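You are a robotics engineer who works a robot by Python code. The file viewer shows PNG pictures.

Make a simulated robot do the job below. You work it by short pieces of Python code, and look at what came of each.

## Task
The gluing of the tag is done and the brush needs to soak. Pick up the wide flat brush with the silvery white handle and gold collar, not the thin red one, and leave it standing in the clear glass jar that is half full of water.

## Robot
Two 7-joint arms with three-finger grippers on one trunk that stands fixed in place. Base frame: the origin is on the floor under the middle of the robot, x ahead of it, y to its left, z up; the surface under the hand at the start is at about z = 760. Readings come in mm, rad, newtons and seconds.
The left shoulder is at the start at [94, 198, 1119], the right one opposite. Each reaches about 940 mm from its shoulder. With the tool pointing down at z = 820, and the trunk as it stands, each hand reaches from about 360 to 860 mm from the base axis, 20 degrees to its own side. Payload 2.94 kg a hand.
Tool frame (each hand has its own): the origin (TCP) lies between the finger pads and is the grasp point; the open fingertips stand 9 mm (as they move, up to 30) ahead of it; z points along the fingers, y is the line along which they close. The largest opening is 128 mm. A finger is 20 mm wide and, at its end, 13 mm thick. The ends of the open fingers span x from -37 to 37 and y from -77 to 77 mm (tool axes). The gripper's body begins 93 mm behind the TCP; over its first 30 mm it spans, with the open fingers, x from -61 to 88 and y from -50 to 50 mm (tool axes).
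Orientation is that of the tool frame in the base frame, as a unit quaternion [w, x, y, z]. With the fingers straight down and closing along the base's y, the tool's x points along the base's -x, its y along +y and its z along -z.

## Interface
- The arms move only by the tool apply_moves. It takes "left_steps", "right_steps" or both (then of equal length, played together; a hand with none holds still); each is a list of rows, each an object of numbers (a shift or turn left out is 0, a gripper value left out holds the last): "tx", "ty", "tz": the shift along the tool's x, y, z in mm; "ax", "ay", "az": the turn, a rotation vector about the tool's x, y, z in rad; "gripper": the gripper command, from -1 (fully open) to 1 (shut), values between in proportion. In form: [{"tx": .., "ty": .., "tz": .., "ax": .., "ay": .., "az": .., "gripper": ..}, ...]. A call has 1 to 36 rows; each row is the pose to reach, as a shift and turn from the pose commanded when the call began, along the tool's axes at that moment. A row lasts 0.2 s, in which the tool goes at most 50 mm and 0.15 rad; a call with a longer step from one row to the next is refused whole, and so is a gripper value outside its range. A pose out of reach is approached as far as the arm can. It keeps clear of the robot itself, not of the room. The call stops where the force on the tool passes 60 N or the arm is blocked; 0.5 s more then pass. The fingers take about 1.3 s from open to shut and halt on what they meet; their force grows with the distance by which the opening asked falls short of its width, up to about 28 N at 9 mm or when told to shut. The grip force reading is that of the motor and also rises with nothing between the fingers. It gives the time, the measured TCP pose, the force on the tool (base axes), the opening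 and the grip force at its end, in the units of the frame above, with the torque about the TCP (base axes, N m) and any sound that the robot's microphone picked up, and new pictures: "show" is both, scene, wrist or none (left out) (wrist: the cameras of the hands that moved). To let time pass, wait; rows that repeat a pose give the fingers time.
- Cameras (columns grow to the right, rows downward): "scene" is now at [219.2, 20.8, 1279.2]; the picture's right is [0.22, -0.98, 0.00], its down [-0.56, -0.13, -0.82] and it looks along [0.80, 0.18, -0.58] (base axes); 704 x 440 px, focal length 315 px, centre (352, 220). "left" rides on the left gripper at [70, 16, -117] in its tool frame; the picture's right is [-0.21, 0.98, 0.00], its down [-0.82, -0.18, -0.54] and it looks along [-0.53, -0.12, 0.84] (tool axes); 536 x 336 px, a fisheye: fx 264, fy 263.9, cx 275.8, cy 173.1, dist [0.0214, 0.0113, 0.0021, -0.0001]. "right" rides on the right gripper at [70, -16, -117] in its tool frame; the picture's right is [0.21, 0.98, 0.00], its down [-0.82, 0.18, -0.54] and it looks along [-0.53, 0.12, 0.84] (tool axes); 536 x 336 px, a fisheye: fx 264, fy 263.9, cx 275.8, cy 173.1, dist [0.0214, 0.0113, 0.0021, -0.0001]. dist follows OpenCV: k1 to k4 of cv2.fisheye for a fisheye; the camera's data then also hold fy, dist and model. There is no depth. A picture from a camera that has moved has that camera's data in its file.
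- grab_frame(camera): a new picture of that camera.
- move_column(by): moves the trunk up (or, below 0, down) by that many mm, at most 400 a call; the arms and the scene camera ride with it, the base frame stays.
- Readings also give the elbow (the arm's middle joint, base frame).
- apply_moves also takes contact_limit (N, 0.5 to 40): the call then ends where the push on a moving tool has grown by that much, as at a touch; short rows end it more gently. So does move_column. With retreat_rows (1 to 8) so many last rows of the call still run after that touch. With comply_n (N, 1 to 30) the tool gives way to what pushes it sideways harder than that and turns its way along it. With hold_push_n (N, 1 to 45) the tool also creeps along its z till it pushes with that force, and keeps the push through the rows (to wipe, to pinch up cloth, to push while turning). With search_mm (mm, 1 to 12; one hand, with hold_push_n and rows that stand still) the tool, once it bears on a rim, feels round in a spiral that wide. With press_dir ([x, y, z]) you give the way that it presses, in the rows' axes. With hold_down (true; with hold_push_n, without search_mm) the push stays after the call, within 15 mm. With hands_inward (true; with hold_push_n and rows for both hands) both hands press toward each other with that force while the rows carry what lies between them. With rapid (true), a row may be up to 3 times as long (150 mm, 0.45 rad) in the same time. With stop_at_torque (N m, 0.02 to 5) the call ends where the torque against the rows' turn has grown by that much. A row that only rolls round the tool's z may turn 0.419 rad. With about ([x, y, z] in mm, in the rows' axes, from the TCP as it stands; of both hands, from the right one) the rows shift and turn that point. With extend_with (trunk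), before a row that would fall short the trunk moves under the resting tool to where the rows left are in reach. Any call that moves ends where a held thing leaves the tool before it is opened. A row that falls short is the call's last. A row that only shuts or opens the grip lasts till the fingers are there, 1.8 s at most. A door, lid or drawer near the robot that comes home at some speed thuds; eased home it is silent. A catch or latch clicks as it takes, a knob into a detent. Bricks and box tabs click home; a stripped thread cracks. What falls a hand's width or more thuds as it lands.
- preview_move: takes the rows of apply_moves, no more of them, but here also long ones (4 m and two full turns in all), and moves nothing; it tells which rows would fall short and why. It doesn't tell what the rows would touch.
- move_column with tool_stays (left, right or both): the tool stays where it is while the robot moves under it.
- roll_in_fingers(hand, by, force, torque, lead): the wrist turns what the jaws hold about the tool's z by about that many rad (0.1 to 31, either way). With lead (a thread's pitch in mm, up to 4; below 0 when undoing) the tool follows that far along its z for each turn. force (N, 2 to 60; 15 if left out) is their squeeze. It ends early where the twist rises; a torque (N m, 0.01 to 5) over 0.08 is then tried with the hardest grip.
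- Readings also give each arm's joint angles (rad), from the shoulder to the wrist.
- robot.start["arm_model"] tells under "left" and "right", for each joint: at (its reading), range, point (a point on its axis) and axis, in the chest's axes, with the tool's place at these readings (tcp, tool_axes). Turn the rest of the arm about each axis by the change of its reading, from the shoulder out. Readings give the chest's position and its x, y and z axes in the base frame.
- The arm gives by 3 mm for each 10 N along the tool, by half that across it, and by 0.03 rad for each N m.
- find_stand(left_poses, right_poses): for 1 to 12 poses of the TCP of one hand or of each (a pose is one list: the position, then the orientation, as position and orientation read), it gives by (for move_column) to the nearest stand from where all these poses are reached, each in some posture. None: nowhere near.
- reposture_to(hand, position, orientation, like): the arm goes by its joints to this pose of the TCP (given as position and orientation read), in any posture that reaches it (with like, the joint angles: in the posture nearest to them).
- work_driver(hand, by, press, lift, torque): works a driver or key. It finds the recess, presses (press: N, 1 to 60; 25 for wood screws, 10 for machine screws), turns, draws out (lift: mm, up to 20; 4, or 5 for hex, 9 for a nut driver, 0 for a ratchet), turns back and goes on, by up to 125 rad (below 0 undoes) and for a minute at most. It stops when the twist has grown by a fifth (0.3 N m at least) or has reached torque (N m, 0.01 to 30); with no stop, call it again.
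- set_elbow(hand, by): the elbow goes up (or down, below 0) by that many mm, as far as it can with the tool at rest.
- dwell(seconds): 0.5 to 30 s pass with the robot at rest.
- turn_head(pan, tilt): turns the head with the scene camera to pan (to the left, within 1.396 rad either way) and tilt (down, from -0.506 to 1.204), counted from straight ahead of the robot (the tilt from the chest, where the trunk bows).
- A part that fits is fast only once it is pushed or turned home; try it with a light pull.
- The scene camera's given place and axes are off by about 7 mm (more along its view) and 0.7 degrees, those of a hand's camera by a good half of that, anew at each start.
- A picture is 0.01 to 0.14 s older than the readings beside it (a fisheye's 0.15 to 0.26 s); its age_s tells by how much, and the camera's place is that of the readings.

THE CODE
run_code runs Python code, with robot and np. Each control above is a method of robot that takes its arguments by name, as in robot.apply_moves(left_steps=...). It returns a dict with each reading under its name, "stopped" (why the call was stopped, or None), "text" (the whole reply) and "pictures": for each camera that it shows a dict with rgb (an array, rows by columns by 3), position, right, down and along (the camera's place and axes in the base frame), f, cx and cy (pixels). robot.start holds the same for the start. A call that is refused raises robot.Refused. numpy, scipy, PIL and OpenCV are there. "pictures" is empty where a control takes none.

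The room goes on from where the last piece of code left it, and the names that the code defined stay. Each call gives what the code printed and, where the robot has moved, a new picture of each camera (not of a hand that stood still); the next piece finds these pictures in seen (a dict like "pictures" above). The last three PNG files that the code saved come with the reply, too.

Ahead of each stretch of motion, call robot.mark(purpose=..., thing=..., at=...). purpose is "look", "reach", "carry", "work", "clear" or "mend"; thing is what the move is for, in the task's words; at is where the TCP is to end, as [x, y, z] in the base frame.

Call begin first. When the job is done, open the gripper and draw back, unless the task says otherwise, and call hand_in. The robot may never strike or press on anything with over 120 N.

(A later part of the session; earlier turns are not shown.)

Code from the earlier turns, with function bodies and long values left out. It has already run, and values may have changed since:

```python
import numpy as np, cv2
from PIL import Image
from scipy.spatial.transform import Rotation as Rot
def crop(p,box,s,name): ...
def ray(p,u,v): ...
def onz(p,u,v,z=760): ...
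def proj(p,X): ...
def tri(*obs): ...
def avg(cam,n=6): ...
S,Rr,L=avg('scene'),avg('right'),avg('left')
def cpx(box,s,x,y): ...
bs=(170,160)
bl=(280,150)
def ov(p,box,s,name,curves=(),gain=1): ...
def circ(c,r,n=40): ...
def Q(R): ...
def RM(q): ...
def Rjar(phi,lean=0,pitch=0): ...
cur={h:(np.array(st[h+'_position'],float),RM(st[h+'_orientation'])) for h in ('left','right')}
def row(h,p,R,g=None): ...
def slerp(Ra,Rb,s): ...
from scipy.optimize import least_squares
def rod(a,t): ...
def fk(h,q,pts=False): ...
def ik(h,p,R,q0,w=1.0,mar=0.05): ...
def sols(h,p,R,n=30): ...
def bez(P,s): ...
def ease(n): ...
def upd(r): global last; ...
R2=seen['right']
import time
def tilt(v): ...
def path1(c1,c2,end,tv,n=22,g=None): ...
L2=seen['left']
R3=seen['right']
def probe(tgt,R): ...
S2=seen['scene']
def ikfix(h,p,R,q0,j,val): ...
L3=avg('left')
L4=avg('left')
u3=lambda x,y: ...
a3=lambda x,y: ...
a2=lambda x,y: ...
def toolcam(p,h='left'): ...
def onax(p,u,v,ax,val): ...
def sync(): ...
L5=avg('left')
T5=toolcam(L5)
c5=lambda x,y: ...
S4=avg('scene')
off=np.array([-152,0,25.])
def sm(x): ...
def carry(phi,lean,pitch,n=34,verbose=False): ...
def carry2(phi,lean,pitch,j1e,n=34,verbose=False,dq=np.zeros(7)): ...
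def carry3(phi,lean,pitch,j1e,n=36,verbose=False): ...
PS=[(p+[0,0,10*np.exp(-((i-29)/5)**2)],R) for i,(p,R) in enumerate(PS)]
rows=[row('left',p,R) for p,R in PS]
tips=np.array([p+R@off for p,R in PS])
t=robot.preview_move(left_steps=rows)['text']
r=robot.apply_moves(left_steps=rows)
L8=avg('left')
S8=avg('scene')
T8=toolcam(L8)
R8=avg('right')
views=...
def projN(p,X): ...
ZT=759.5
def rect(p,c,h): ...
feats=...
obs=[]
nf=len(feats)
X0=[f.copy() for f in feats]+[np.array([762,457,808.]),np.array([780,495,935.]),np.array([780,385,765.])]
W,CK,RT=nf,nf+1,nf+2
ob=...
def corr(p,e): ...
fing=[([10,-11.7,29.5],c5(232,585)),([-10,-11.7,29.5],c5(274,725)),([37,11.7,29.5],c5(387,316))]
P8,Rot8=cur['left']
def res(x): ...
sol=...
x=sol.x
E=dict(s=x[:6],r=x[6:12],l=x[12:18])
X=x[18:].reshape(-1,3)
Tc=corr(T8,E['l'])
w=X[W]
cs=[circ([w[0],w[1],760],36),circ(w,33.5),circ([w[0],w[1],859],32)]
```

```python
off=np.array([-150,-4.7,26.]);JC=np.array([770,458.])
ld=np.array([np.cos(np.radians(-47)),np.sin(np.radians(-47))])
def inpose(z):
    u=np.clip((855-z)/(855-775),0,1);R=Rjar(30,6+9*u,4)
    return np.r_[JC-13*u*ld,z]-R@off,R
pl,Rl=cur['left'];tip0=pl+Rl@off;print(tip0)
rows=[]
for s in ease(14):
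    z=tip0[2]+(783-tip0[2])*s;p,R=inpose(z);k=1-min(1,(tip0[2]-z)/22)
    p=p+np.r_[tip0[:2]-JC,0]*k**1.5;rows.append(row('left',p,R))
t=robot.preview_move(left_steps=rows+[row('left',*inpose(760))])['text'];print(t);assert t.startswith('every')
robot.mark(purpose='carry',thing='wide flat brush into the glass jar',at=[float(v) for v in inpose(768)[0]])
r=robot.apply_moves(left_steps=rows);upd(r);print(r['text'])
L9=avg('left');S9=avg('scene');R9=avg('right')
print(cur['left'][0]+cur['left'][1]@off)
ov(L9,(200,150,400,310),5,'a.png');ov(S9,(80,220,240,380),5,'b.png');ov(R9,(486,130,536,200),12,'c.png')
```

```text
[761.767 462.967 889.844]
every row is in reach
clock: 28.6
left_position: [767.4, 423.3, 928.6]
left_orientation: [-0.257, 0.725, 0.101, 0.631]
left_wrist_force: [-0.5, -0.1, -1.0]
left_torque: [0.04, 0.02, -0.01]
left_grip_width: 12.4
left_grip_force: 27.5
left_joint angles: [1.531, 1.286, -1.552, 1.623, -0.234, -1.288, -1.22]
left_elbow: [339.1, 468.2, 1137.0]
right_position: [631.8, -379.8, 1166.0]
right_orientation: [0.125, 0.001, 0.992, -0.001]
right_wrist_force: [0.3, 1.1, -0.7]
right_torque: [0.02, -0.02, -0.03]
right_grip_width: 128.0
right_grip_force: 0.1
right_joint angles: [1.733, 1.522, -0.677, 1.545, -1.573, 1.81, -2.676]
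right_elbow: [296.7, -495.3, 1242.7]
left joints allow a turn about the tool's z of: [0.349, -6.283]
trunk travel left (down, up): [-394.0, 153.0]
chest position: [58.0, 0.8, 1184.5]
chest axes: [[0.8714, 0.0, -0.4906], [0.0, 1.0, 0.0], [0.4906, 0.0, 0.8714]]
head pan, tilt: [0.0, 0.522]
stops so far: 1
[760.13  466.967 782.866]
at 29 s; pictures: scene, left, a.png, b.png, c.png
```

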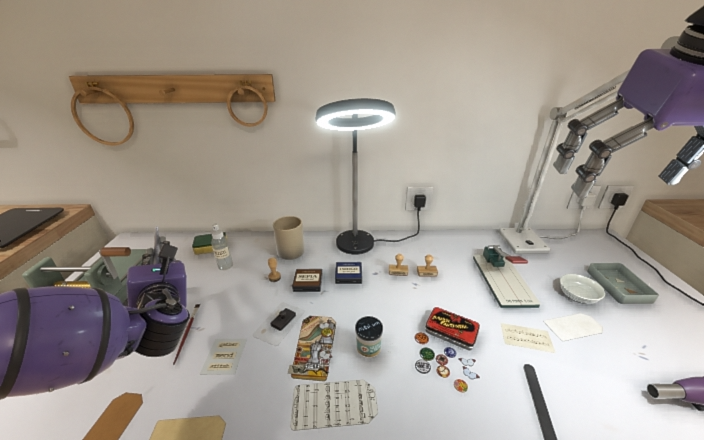

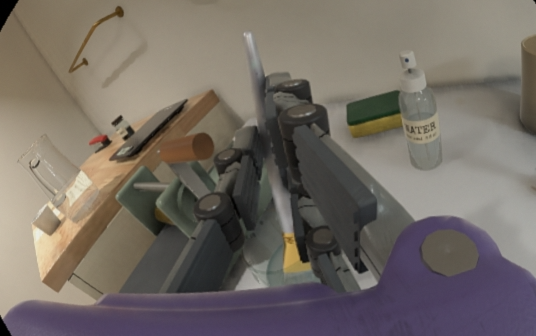

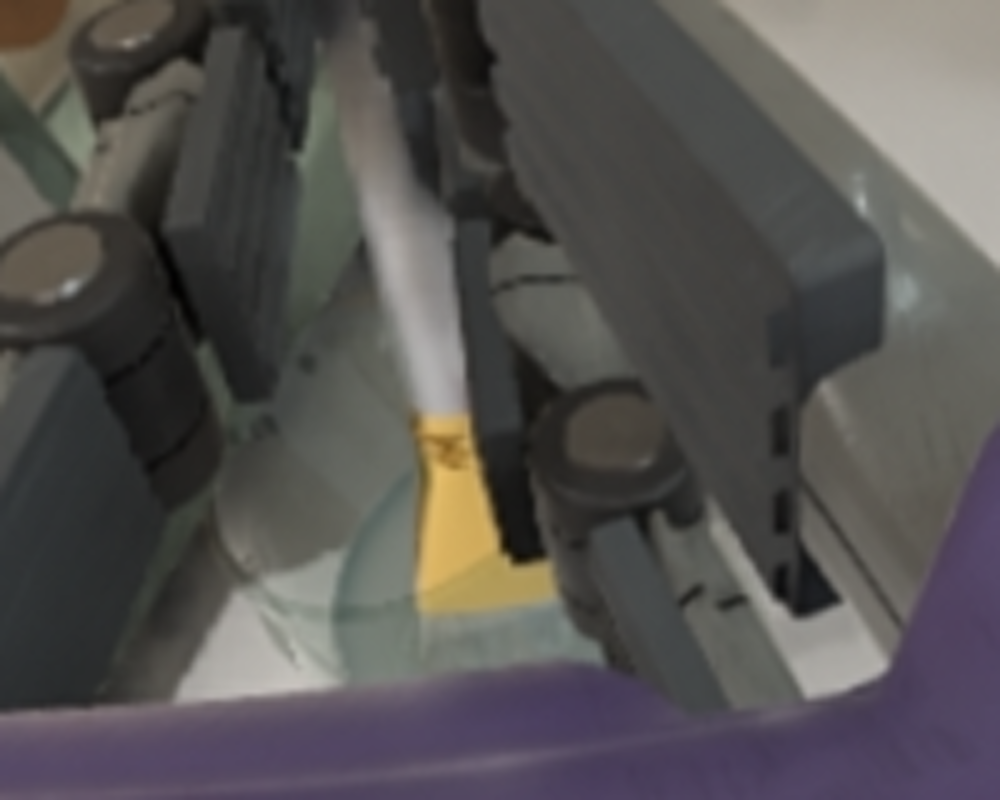

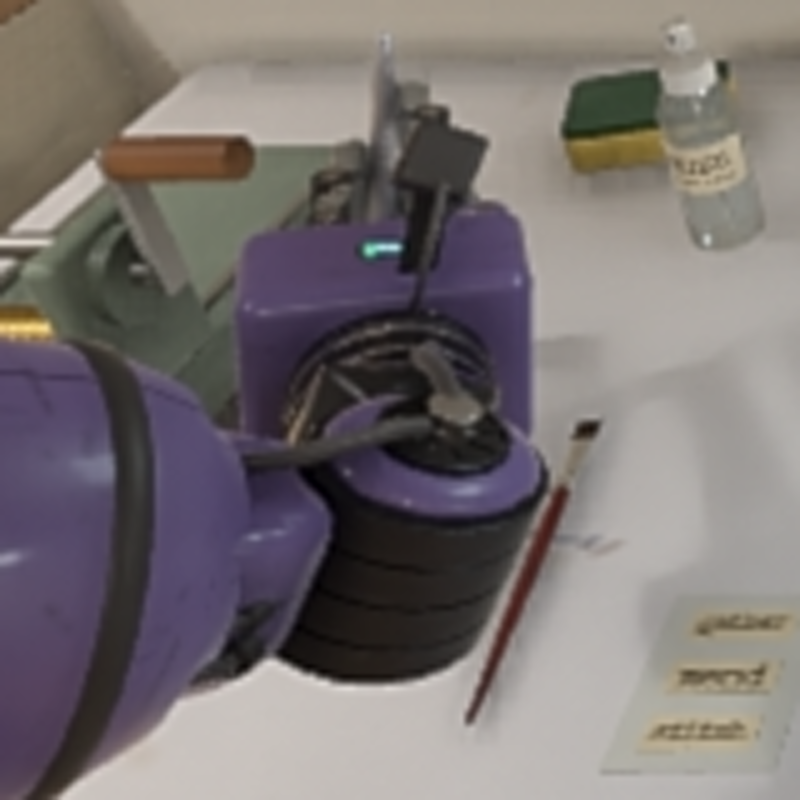

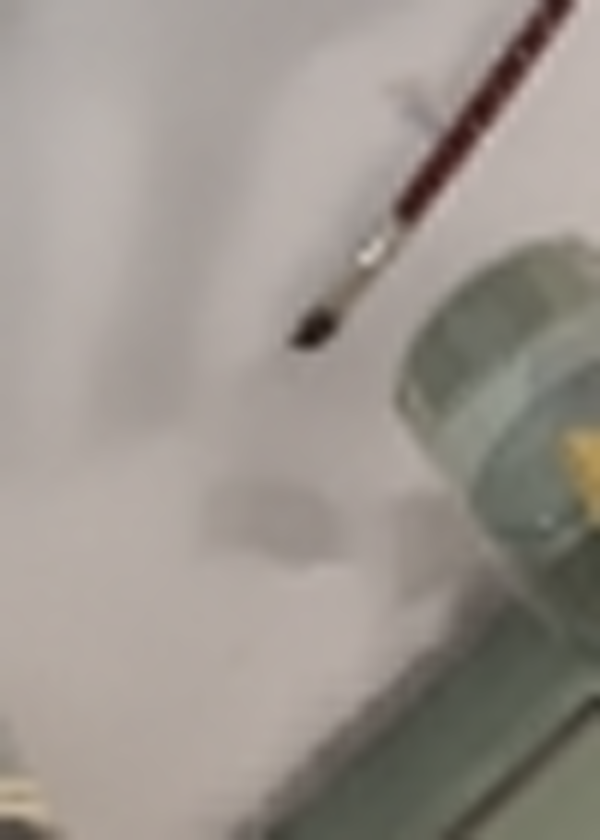

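```python
Lc=corr(L9,E['l'])
ov(Lc,(220,180,340,300),8,'a.png',[circ([770,458,855],29),circ([770,458,802.5],33.5)],gain=1.5)
pl,Rl=cur['left']
a=pl+Rl@off;b=pl+Rl@[64,4.8,26];d=(b-a)/np.linalg.norm(b-a);print(d,a+d*(855-a[2])/d[2])
print('waterline on ferrule',pl+Rl@onax(toolcam(Lc),*cpx((200,150),5,460,570),2,24))
```

```text
[ 0.204 -0.215  0.955] [775.539 450.706 855.   ]
waterline on ferrule [764.289 460.676 816.976]
at 29 s; pictures: a.png
```

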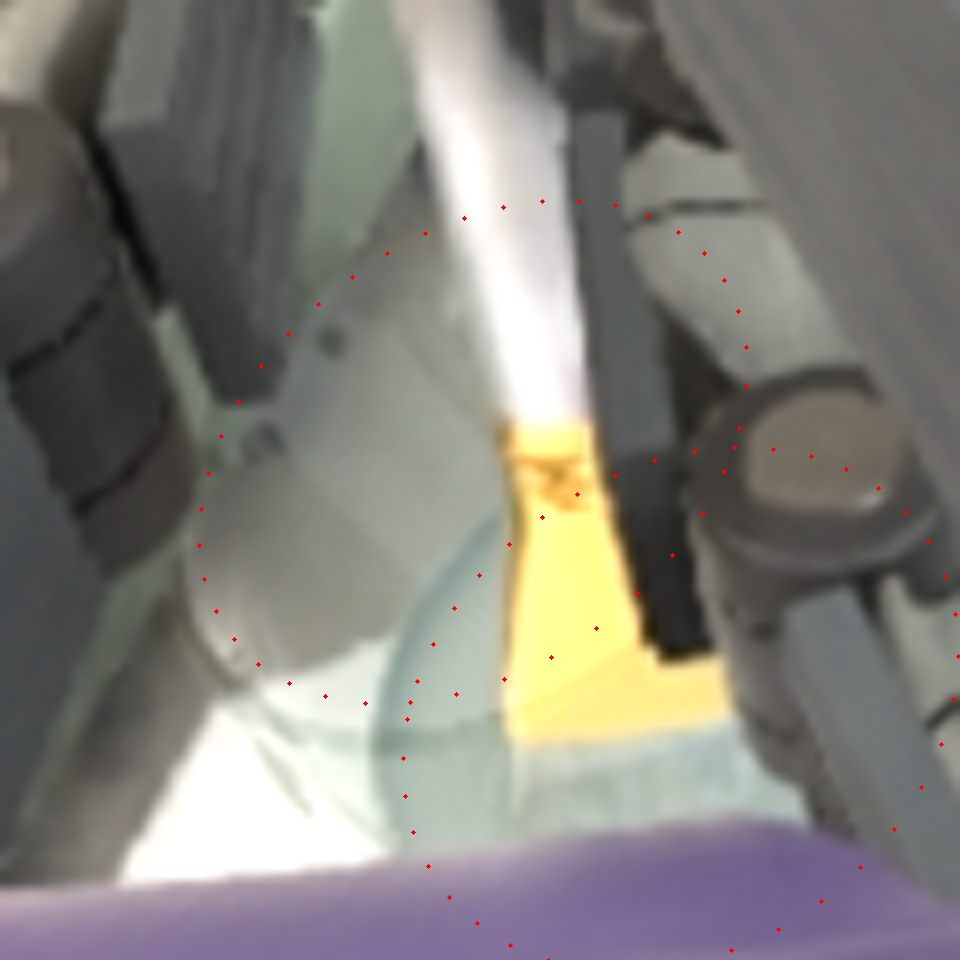

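```python
def inpose2(z):
    u=np.clip((783-z)/12,0,1);R=Rjar(30,14.1+2.7*u,4)
    return np.r_[JC-(12+4*u)*ld,z]-R@off,R
rows=[row('left',*inpose2(z)) for z in (780.5,777.5,774.5,772.3,770.8,769.5,768.2,767,765.8,764.6,763.4,762.2,761,759.8)]
robot.mark(purpose='carry',thing='wide flat brush into the glass jar',at=[float(v) for v in inpose2(768)[0]])
r=robot.apply_moves(left_steps=rows,contact_limit=2.5,show='wrist');upd(r);print(r['text'])
print(cur['left'][0]+cur['left'][1]@off)
L10=avg('left',4);ov(corr(L10,E['l']),(200,150,350,300),7,'a.png',[circ([768,459,855],30)],gain=1.3)
```

```text
clock: 31.5
left_position: [769.4, 417.9, 910.0]
left_orientation: [-0.27, 0.726, 0.084, 0.627]
left_wrist_force: [0.2, 0.0, 0.0]
left_torque: [0.01, 0.02, 0.01]
left_grip_width: 12.4
left_grip_force: 27.6
left_joint angles: [1.513, 1.248, -1.564, 1.581, -0.258, -1.286, -1.234]
left_elbow: [341.9, 461.8, 1124.8]
right_position: [631.7, -379.9, 1165.9]
right_orientation: [0.125, 0.001, 0.992, -0.001]
right_wrist_force: [-0.3, -0.7, 0.0]
right_torque: [-0.02, -0.04, 0.01]
right_grip_width: 128.0
right_grip_force: 0.1
right_joint angles: [1.733, 1.522, -0.677, 1.545, -1.573, 1.81, -2.676]
right_elbow: [296.7, -495.3, 1242.7]
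left joints allow a turn about the tool's z of: [0.524, -6.283]
trunk travel left (down, up): [-393.0, 154.0]
chest position: [58.0, 0.7, 1184.5]
chest axes: [[0.8714, 0.0, -0.4906], [0.0, 1.0, 0.0001], [0.4906, -0.0001, 0.8714]]
head pan, tilt: [0.0, 0.522]
stops so far: 1
stopped in row 12 (left hand): the force on the tool changed by as much as was asked; the commanded pose now lies on the row's line, as far along as the tool got
[759.759 467.265 766.235]
at 31 s; pictures: scene, left, a.png
```

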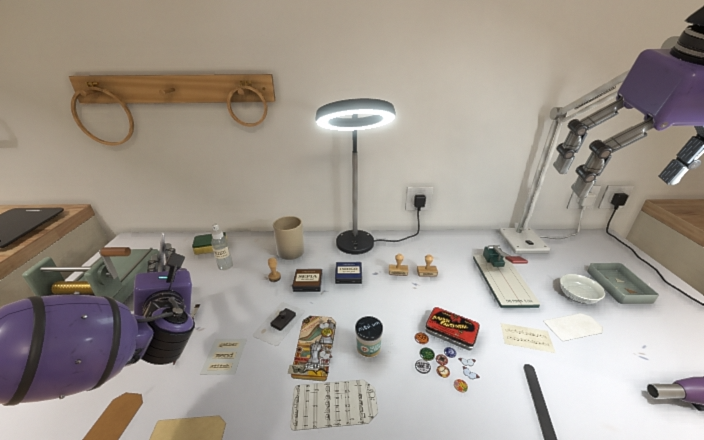

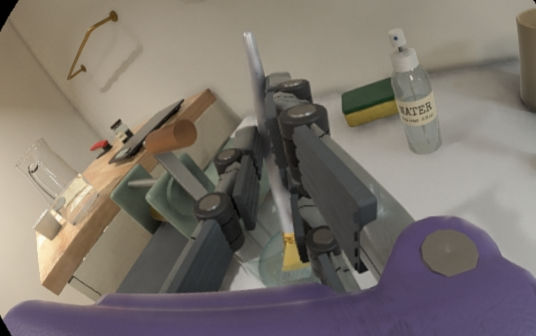

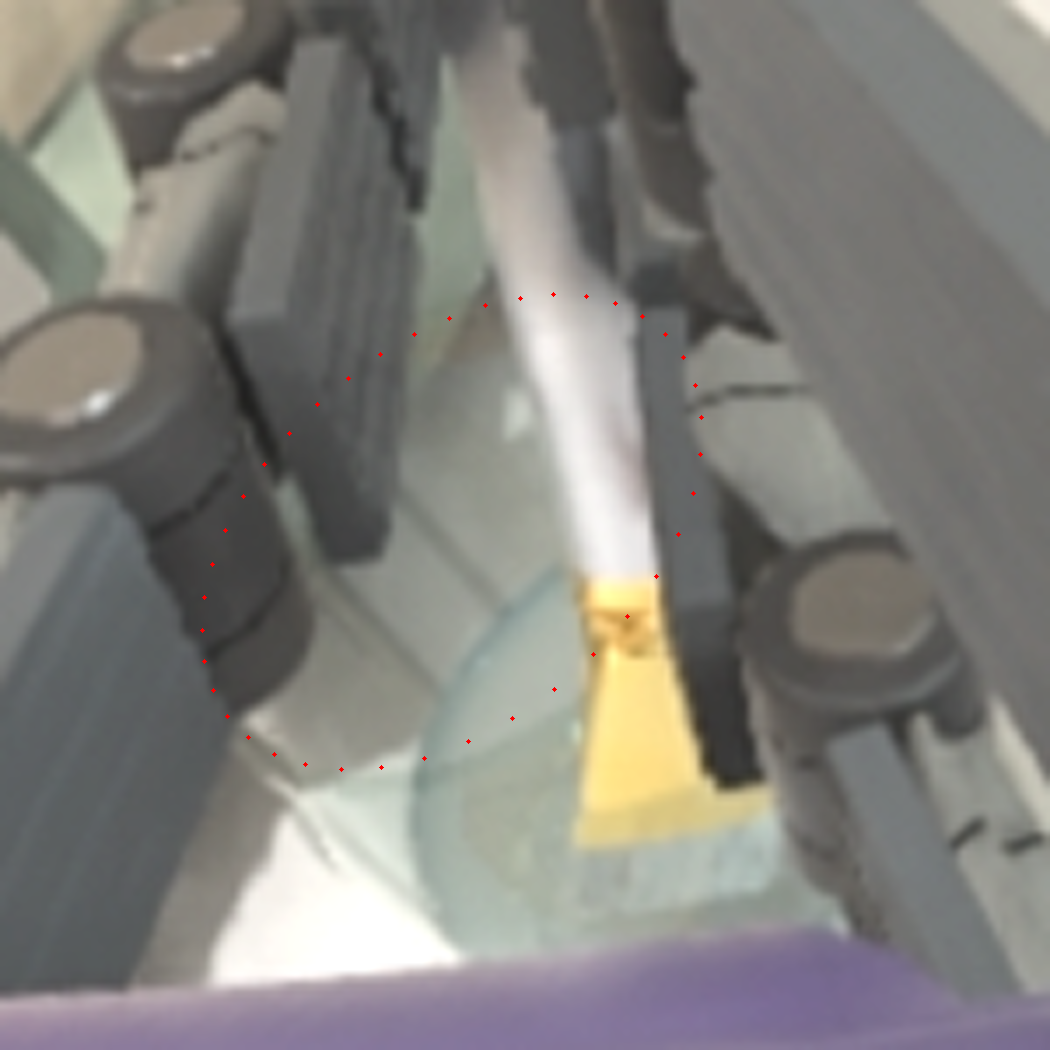

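```python
pl,Rl=cur['left'];e3=np.array([630,372,940.]);Re=Rjar(27,5,12)
rows=[dict(gripper=g) for g in (.8,.72,.62,.5,.38,.28,.24)]
for s in ease(12):
    rows.append(row('left',bez([pl,pl-95*Rl[:,2],e3],s),slerp(Rl,Re,sm((s-.2)/.8)),.24-1.24*np.clip((s-.25)/.7,0,1)))
t=robot.preview_move(left_steps=rows)['text'];print(t);assert t.startswith('every')
robot.mark(purpose='clear',thing='wide flat brush in the glass jar',at=list(e3))
r=robot.apply_moves(left_steps=rows);upd(r);print(r['text'])
L11=avg('left',4);S11=avg('scene',4)
ov(corr(L11,E['l']),(100,0,460,336),3,'a.png',[circ([769,458,855],31,20)]);ov(S11,(80,200,260,360),5,'b.png')
```

```text
every row is in reach
clock: 36.6
left_position: [630.7, 372.7, 939.9]
left_orientation: [-0.177, 0.763, 0.149, 0.604]
left_wrist_force: [0.5, -0.3, 0.6]
left_torque: [0.03, 0.0, -0.01]
left_grip_width: 128.0
left_grip_force: 0.1
left_joint angles: [1.45, 1.501, -1.518, 2.18, -0.173, -1.511, -1.129]
left_elbow: [279.5, 513.8, 1169.5]
right_position: [631.9, -379.8, 1165.9]
right_orientation: [0.125, 0.001, 0.992, 0.0]
right_wrist_force: [-0.2, -0.5, 0.3]
right_torque: [-0.02, -0.03, 0.0]
right_grip_width: 128.0
right_grip_force: 0.1
right_joint angles: [1.735, 1.522, -0.675, 1.545, -1.573, 1.81, -2.676]
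right_elbow: [295.2, -498.8, 1244.6]
left joints allow a turn about the tool's z of: [0.873, -6.283]
trunk travel left (down, up): [-393.0, 154.0]
chest position: [57.3, -0.0, 1184.5]
chest axes: [[0.871, 0.0, -0.4913], [0.0, 1.0, 0.0], [0.4913, 0.0, 0.871]]
head pan, tilt: [0.0, 0.522]
stops so far: 1
at 37 s; pictures: scene, left, a.png, b.png
```

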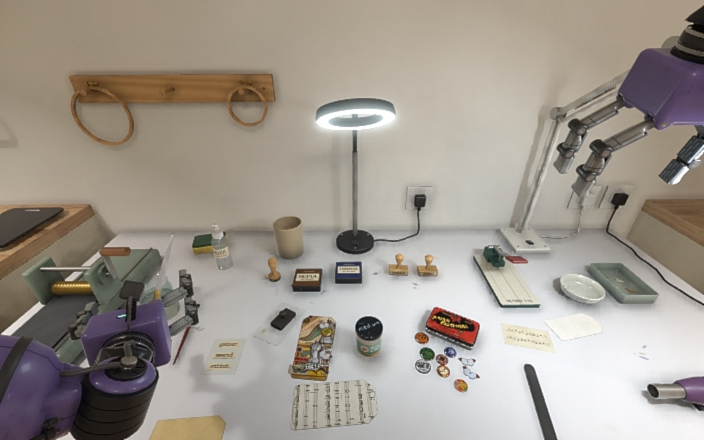

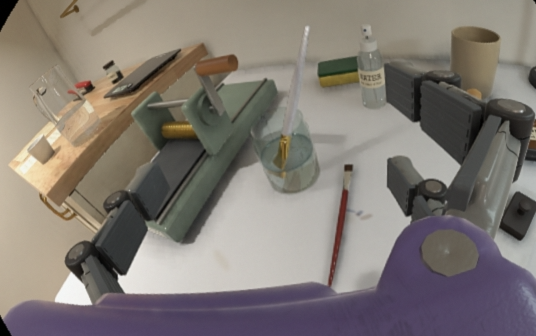

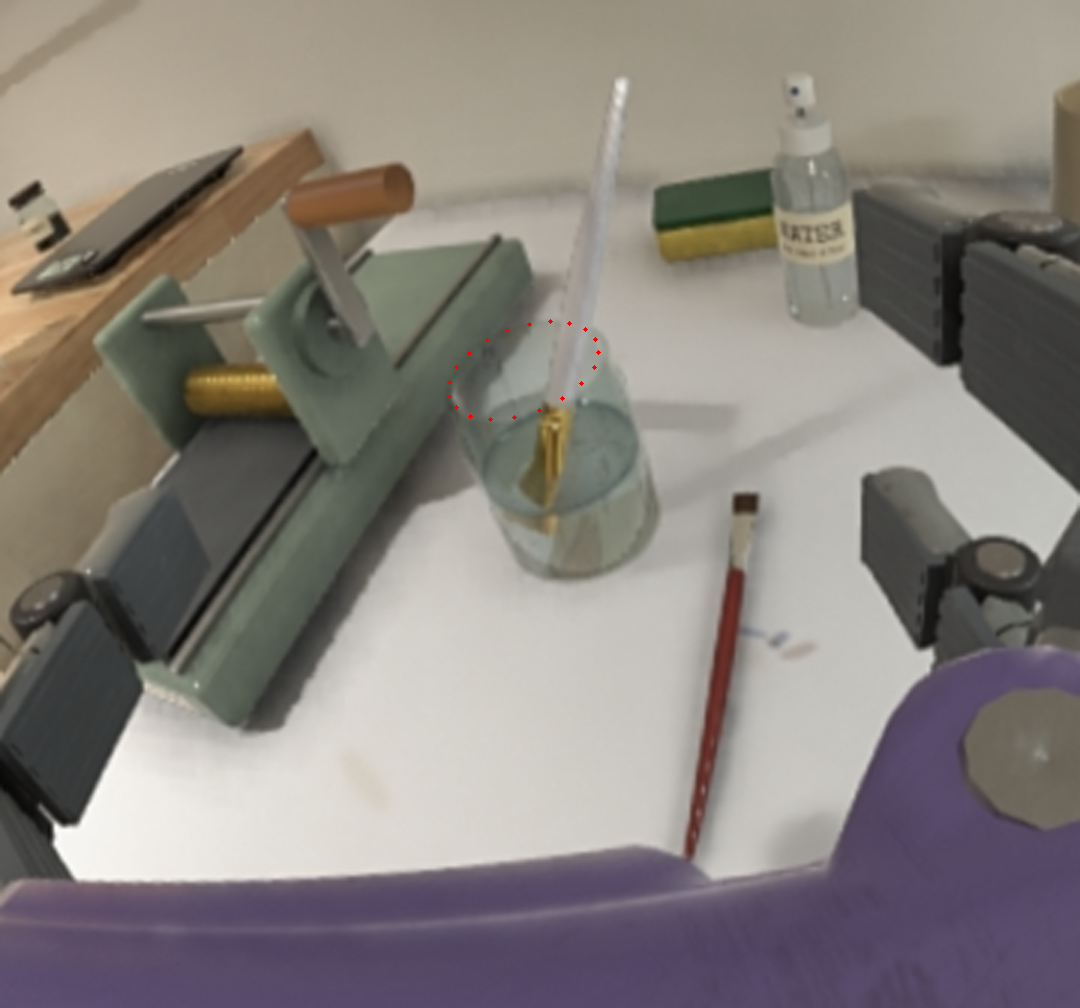

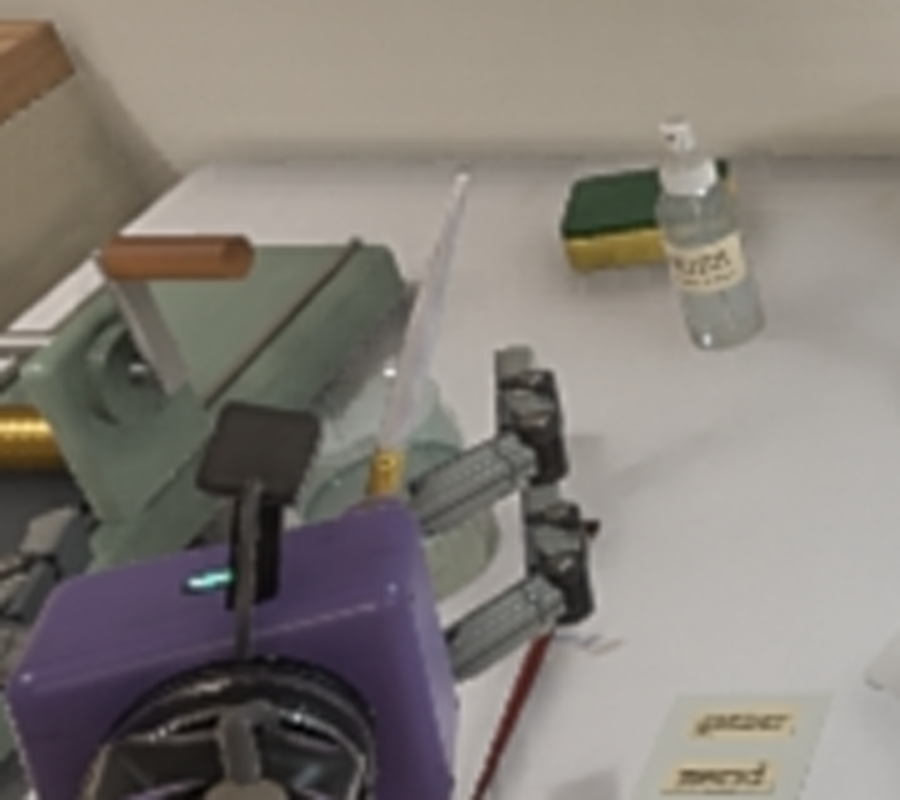

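```python
time.sleep(2)
L12=avg('left',4);S12=avg('scene',4)
d=np.abs(cv2.GaussianBlur(L12['rgb'].astype(float)-L11['rgb'],(0,0),1))[15:200,240:330];print('change near brush',d.max(),d.mean())
def top(p):
    xs=np.arange(1100,430,-1.);ys=np.arange(700,-700,-1.);X=np.stack(np.broadcast_arrays(xs[:,None],ys[None,:],ZT),-1);uv=projN(corr(p,E['s']),X).astype(np.float32)
    return cv2.remap(p['rgb'],uv[...,0],uv[...,1],cv2.INTER_CUBIC)
Image.fromarray(np.vstack([top(S),top(S12)])).save('a.png')
```

```text
change near brush 2.8005588071703738 1.4868165570414524
at 37 s; pictures: a.png
```

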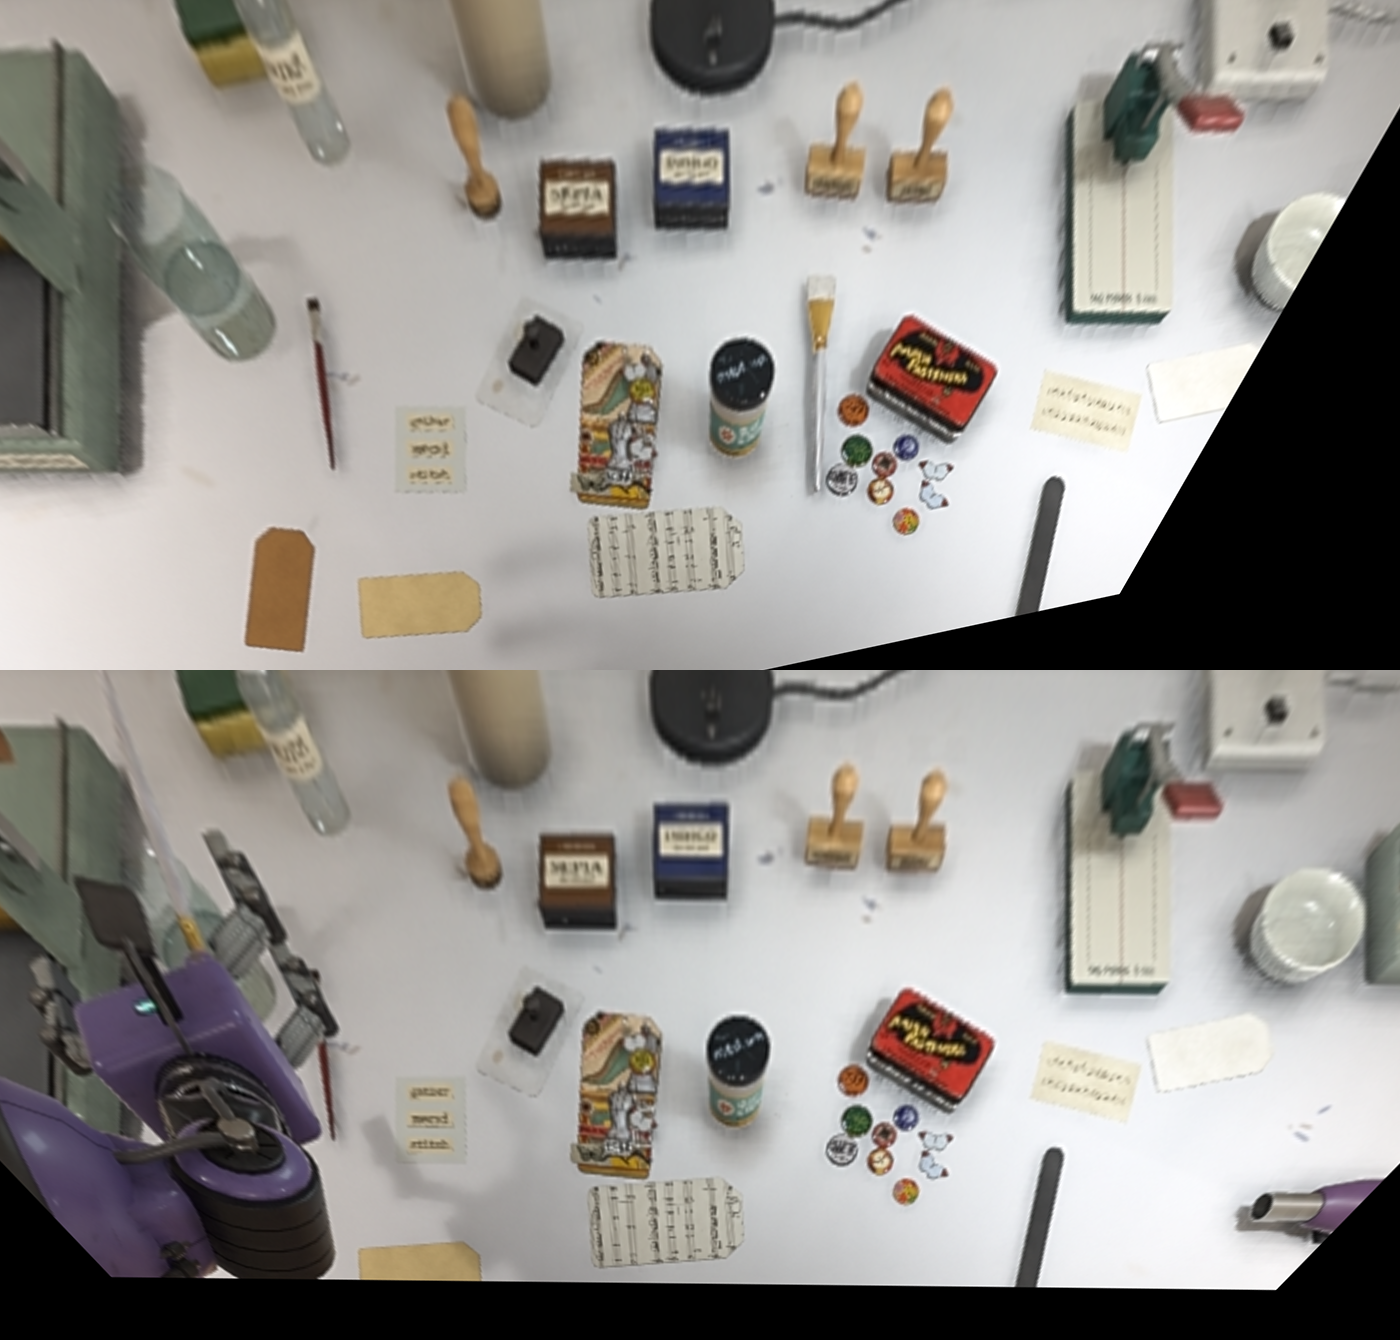

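Request:
hand_in()

```text
Handed in.
```

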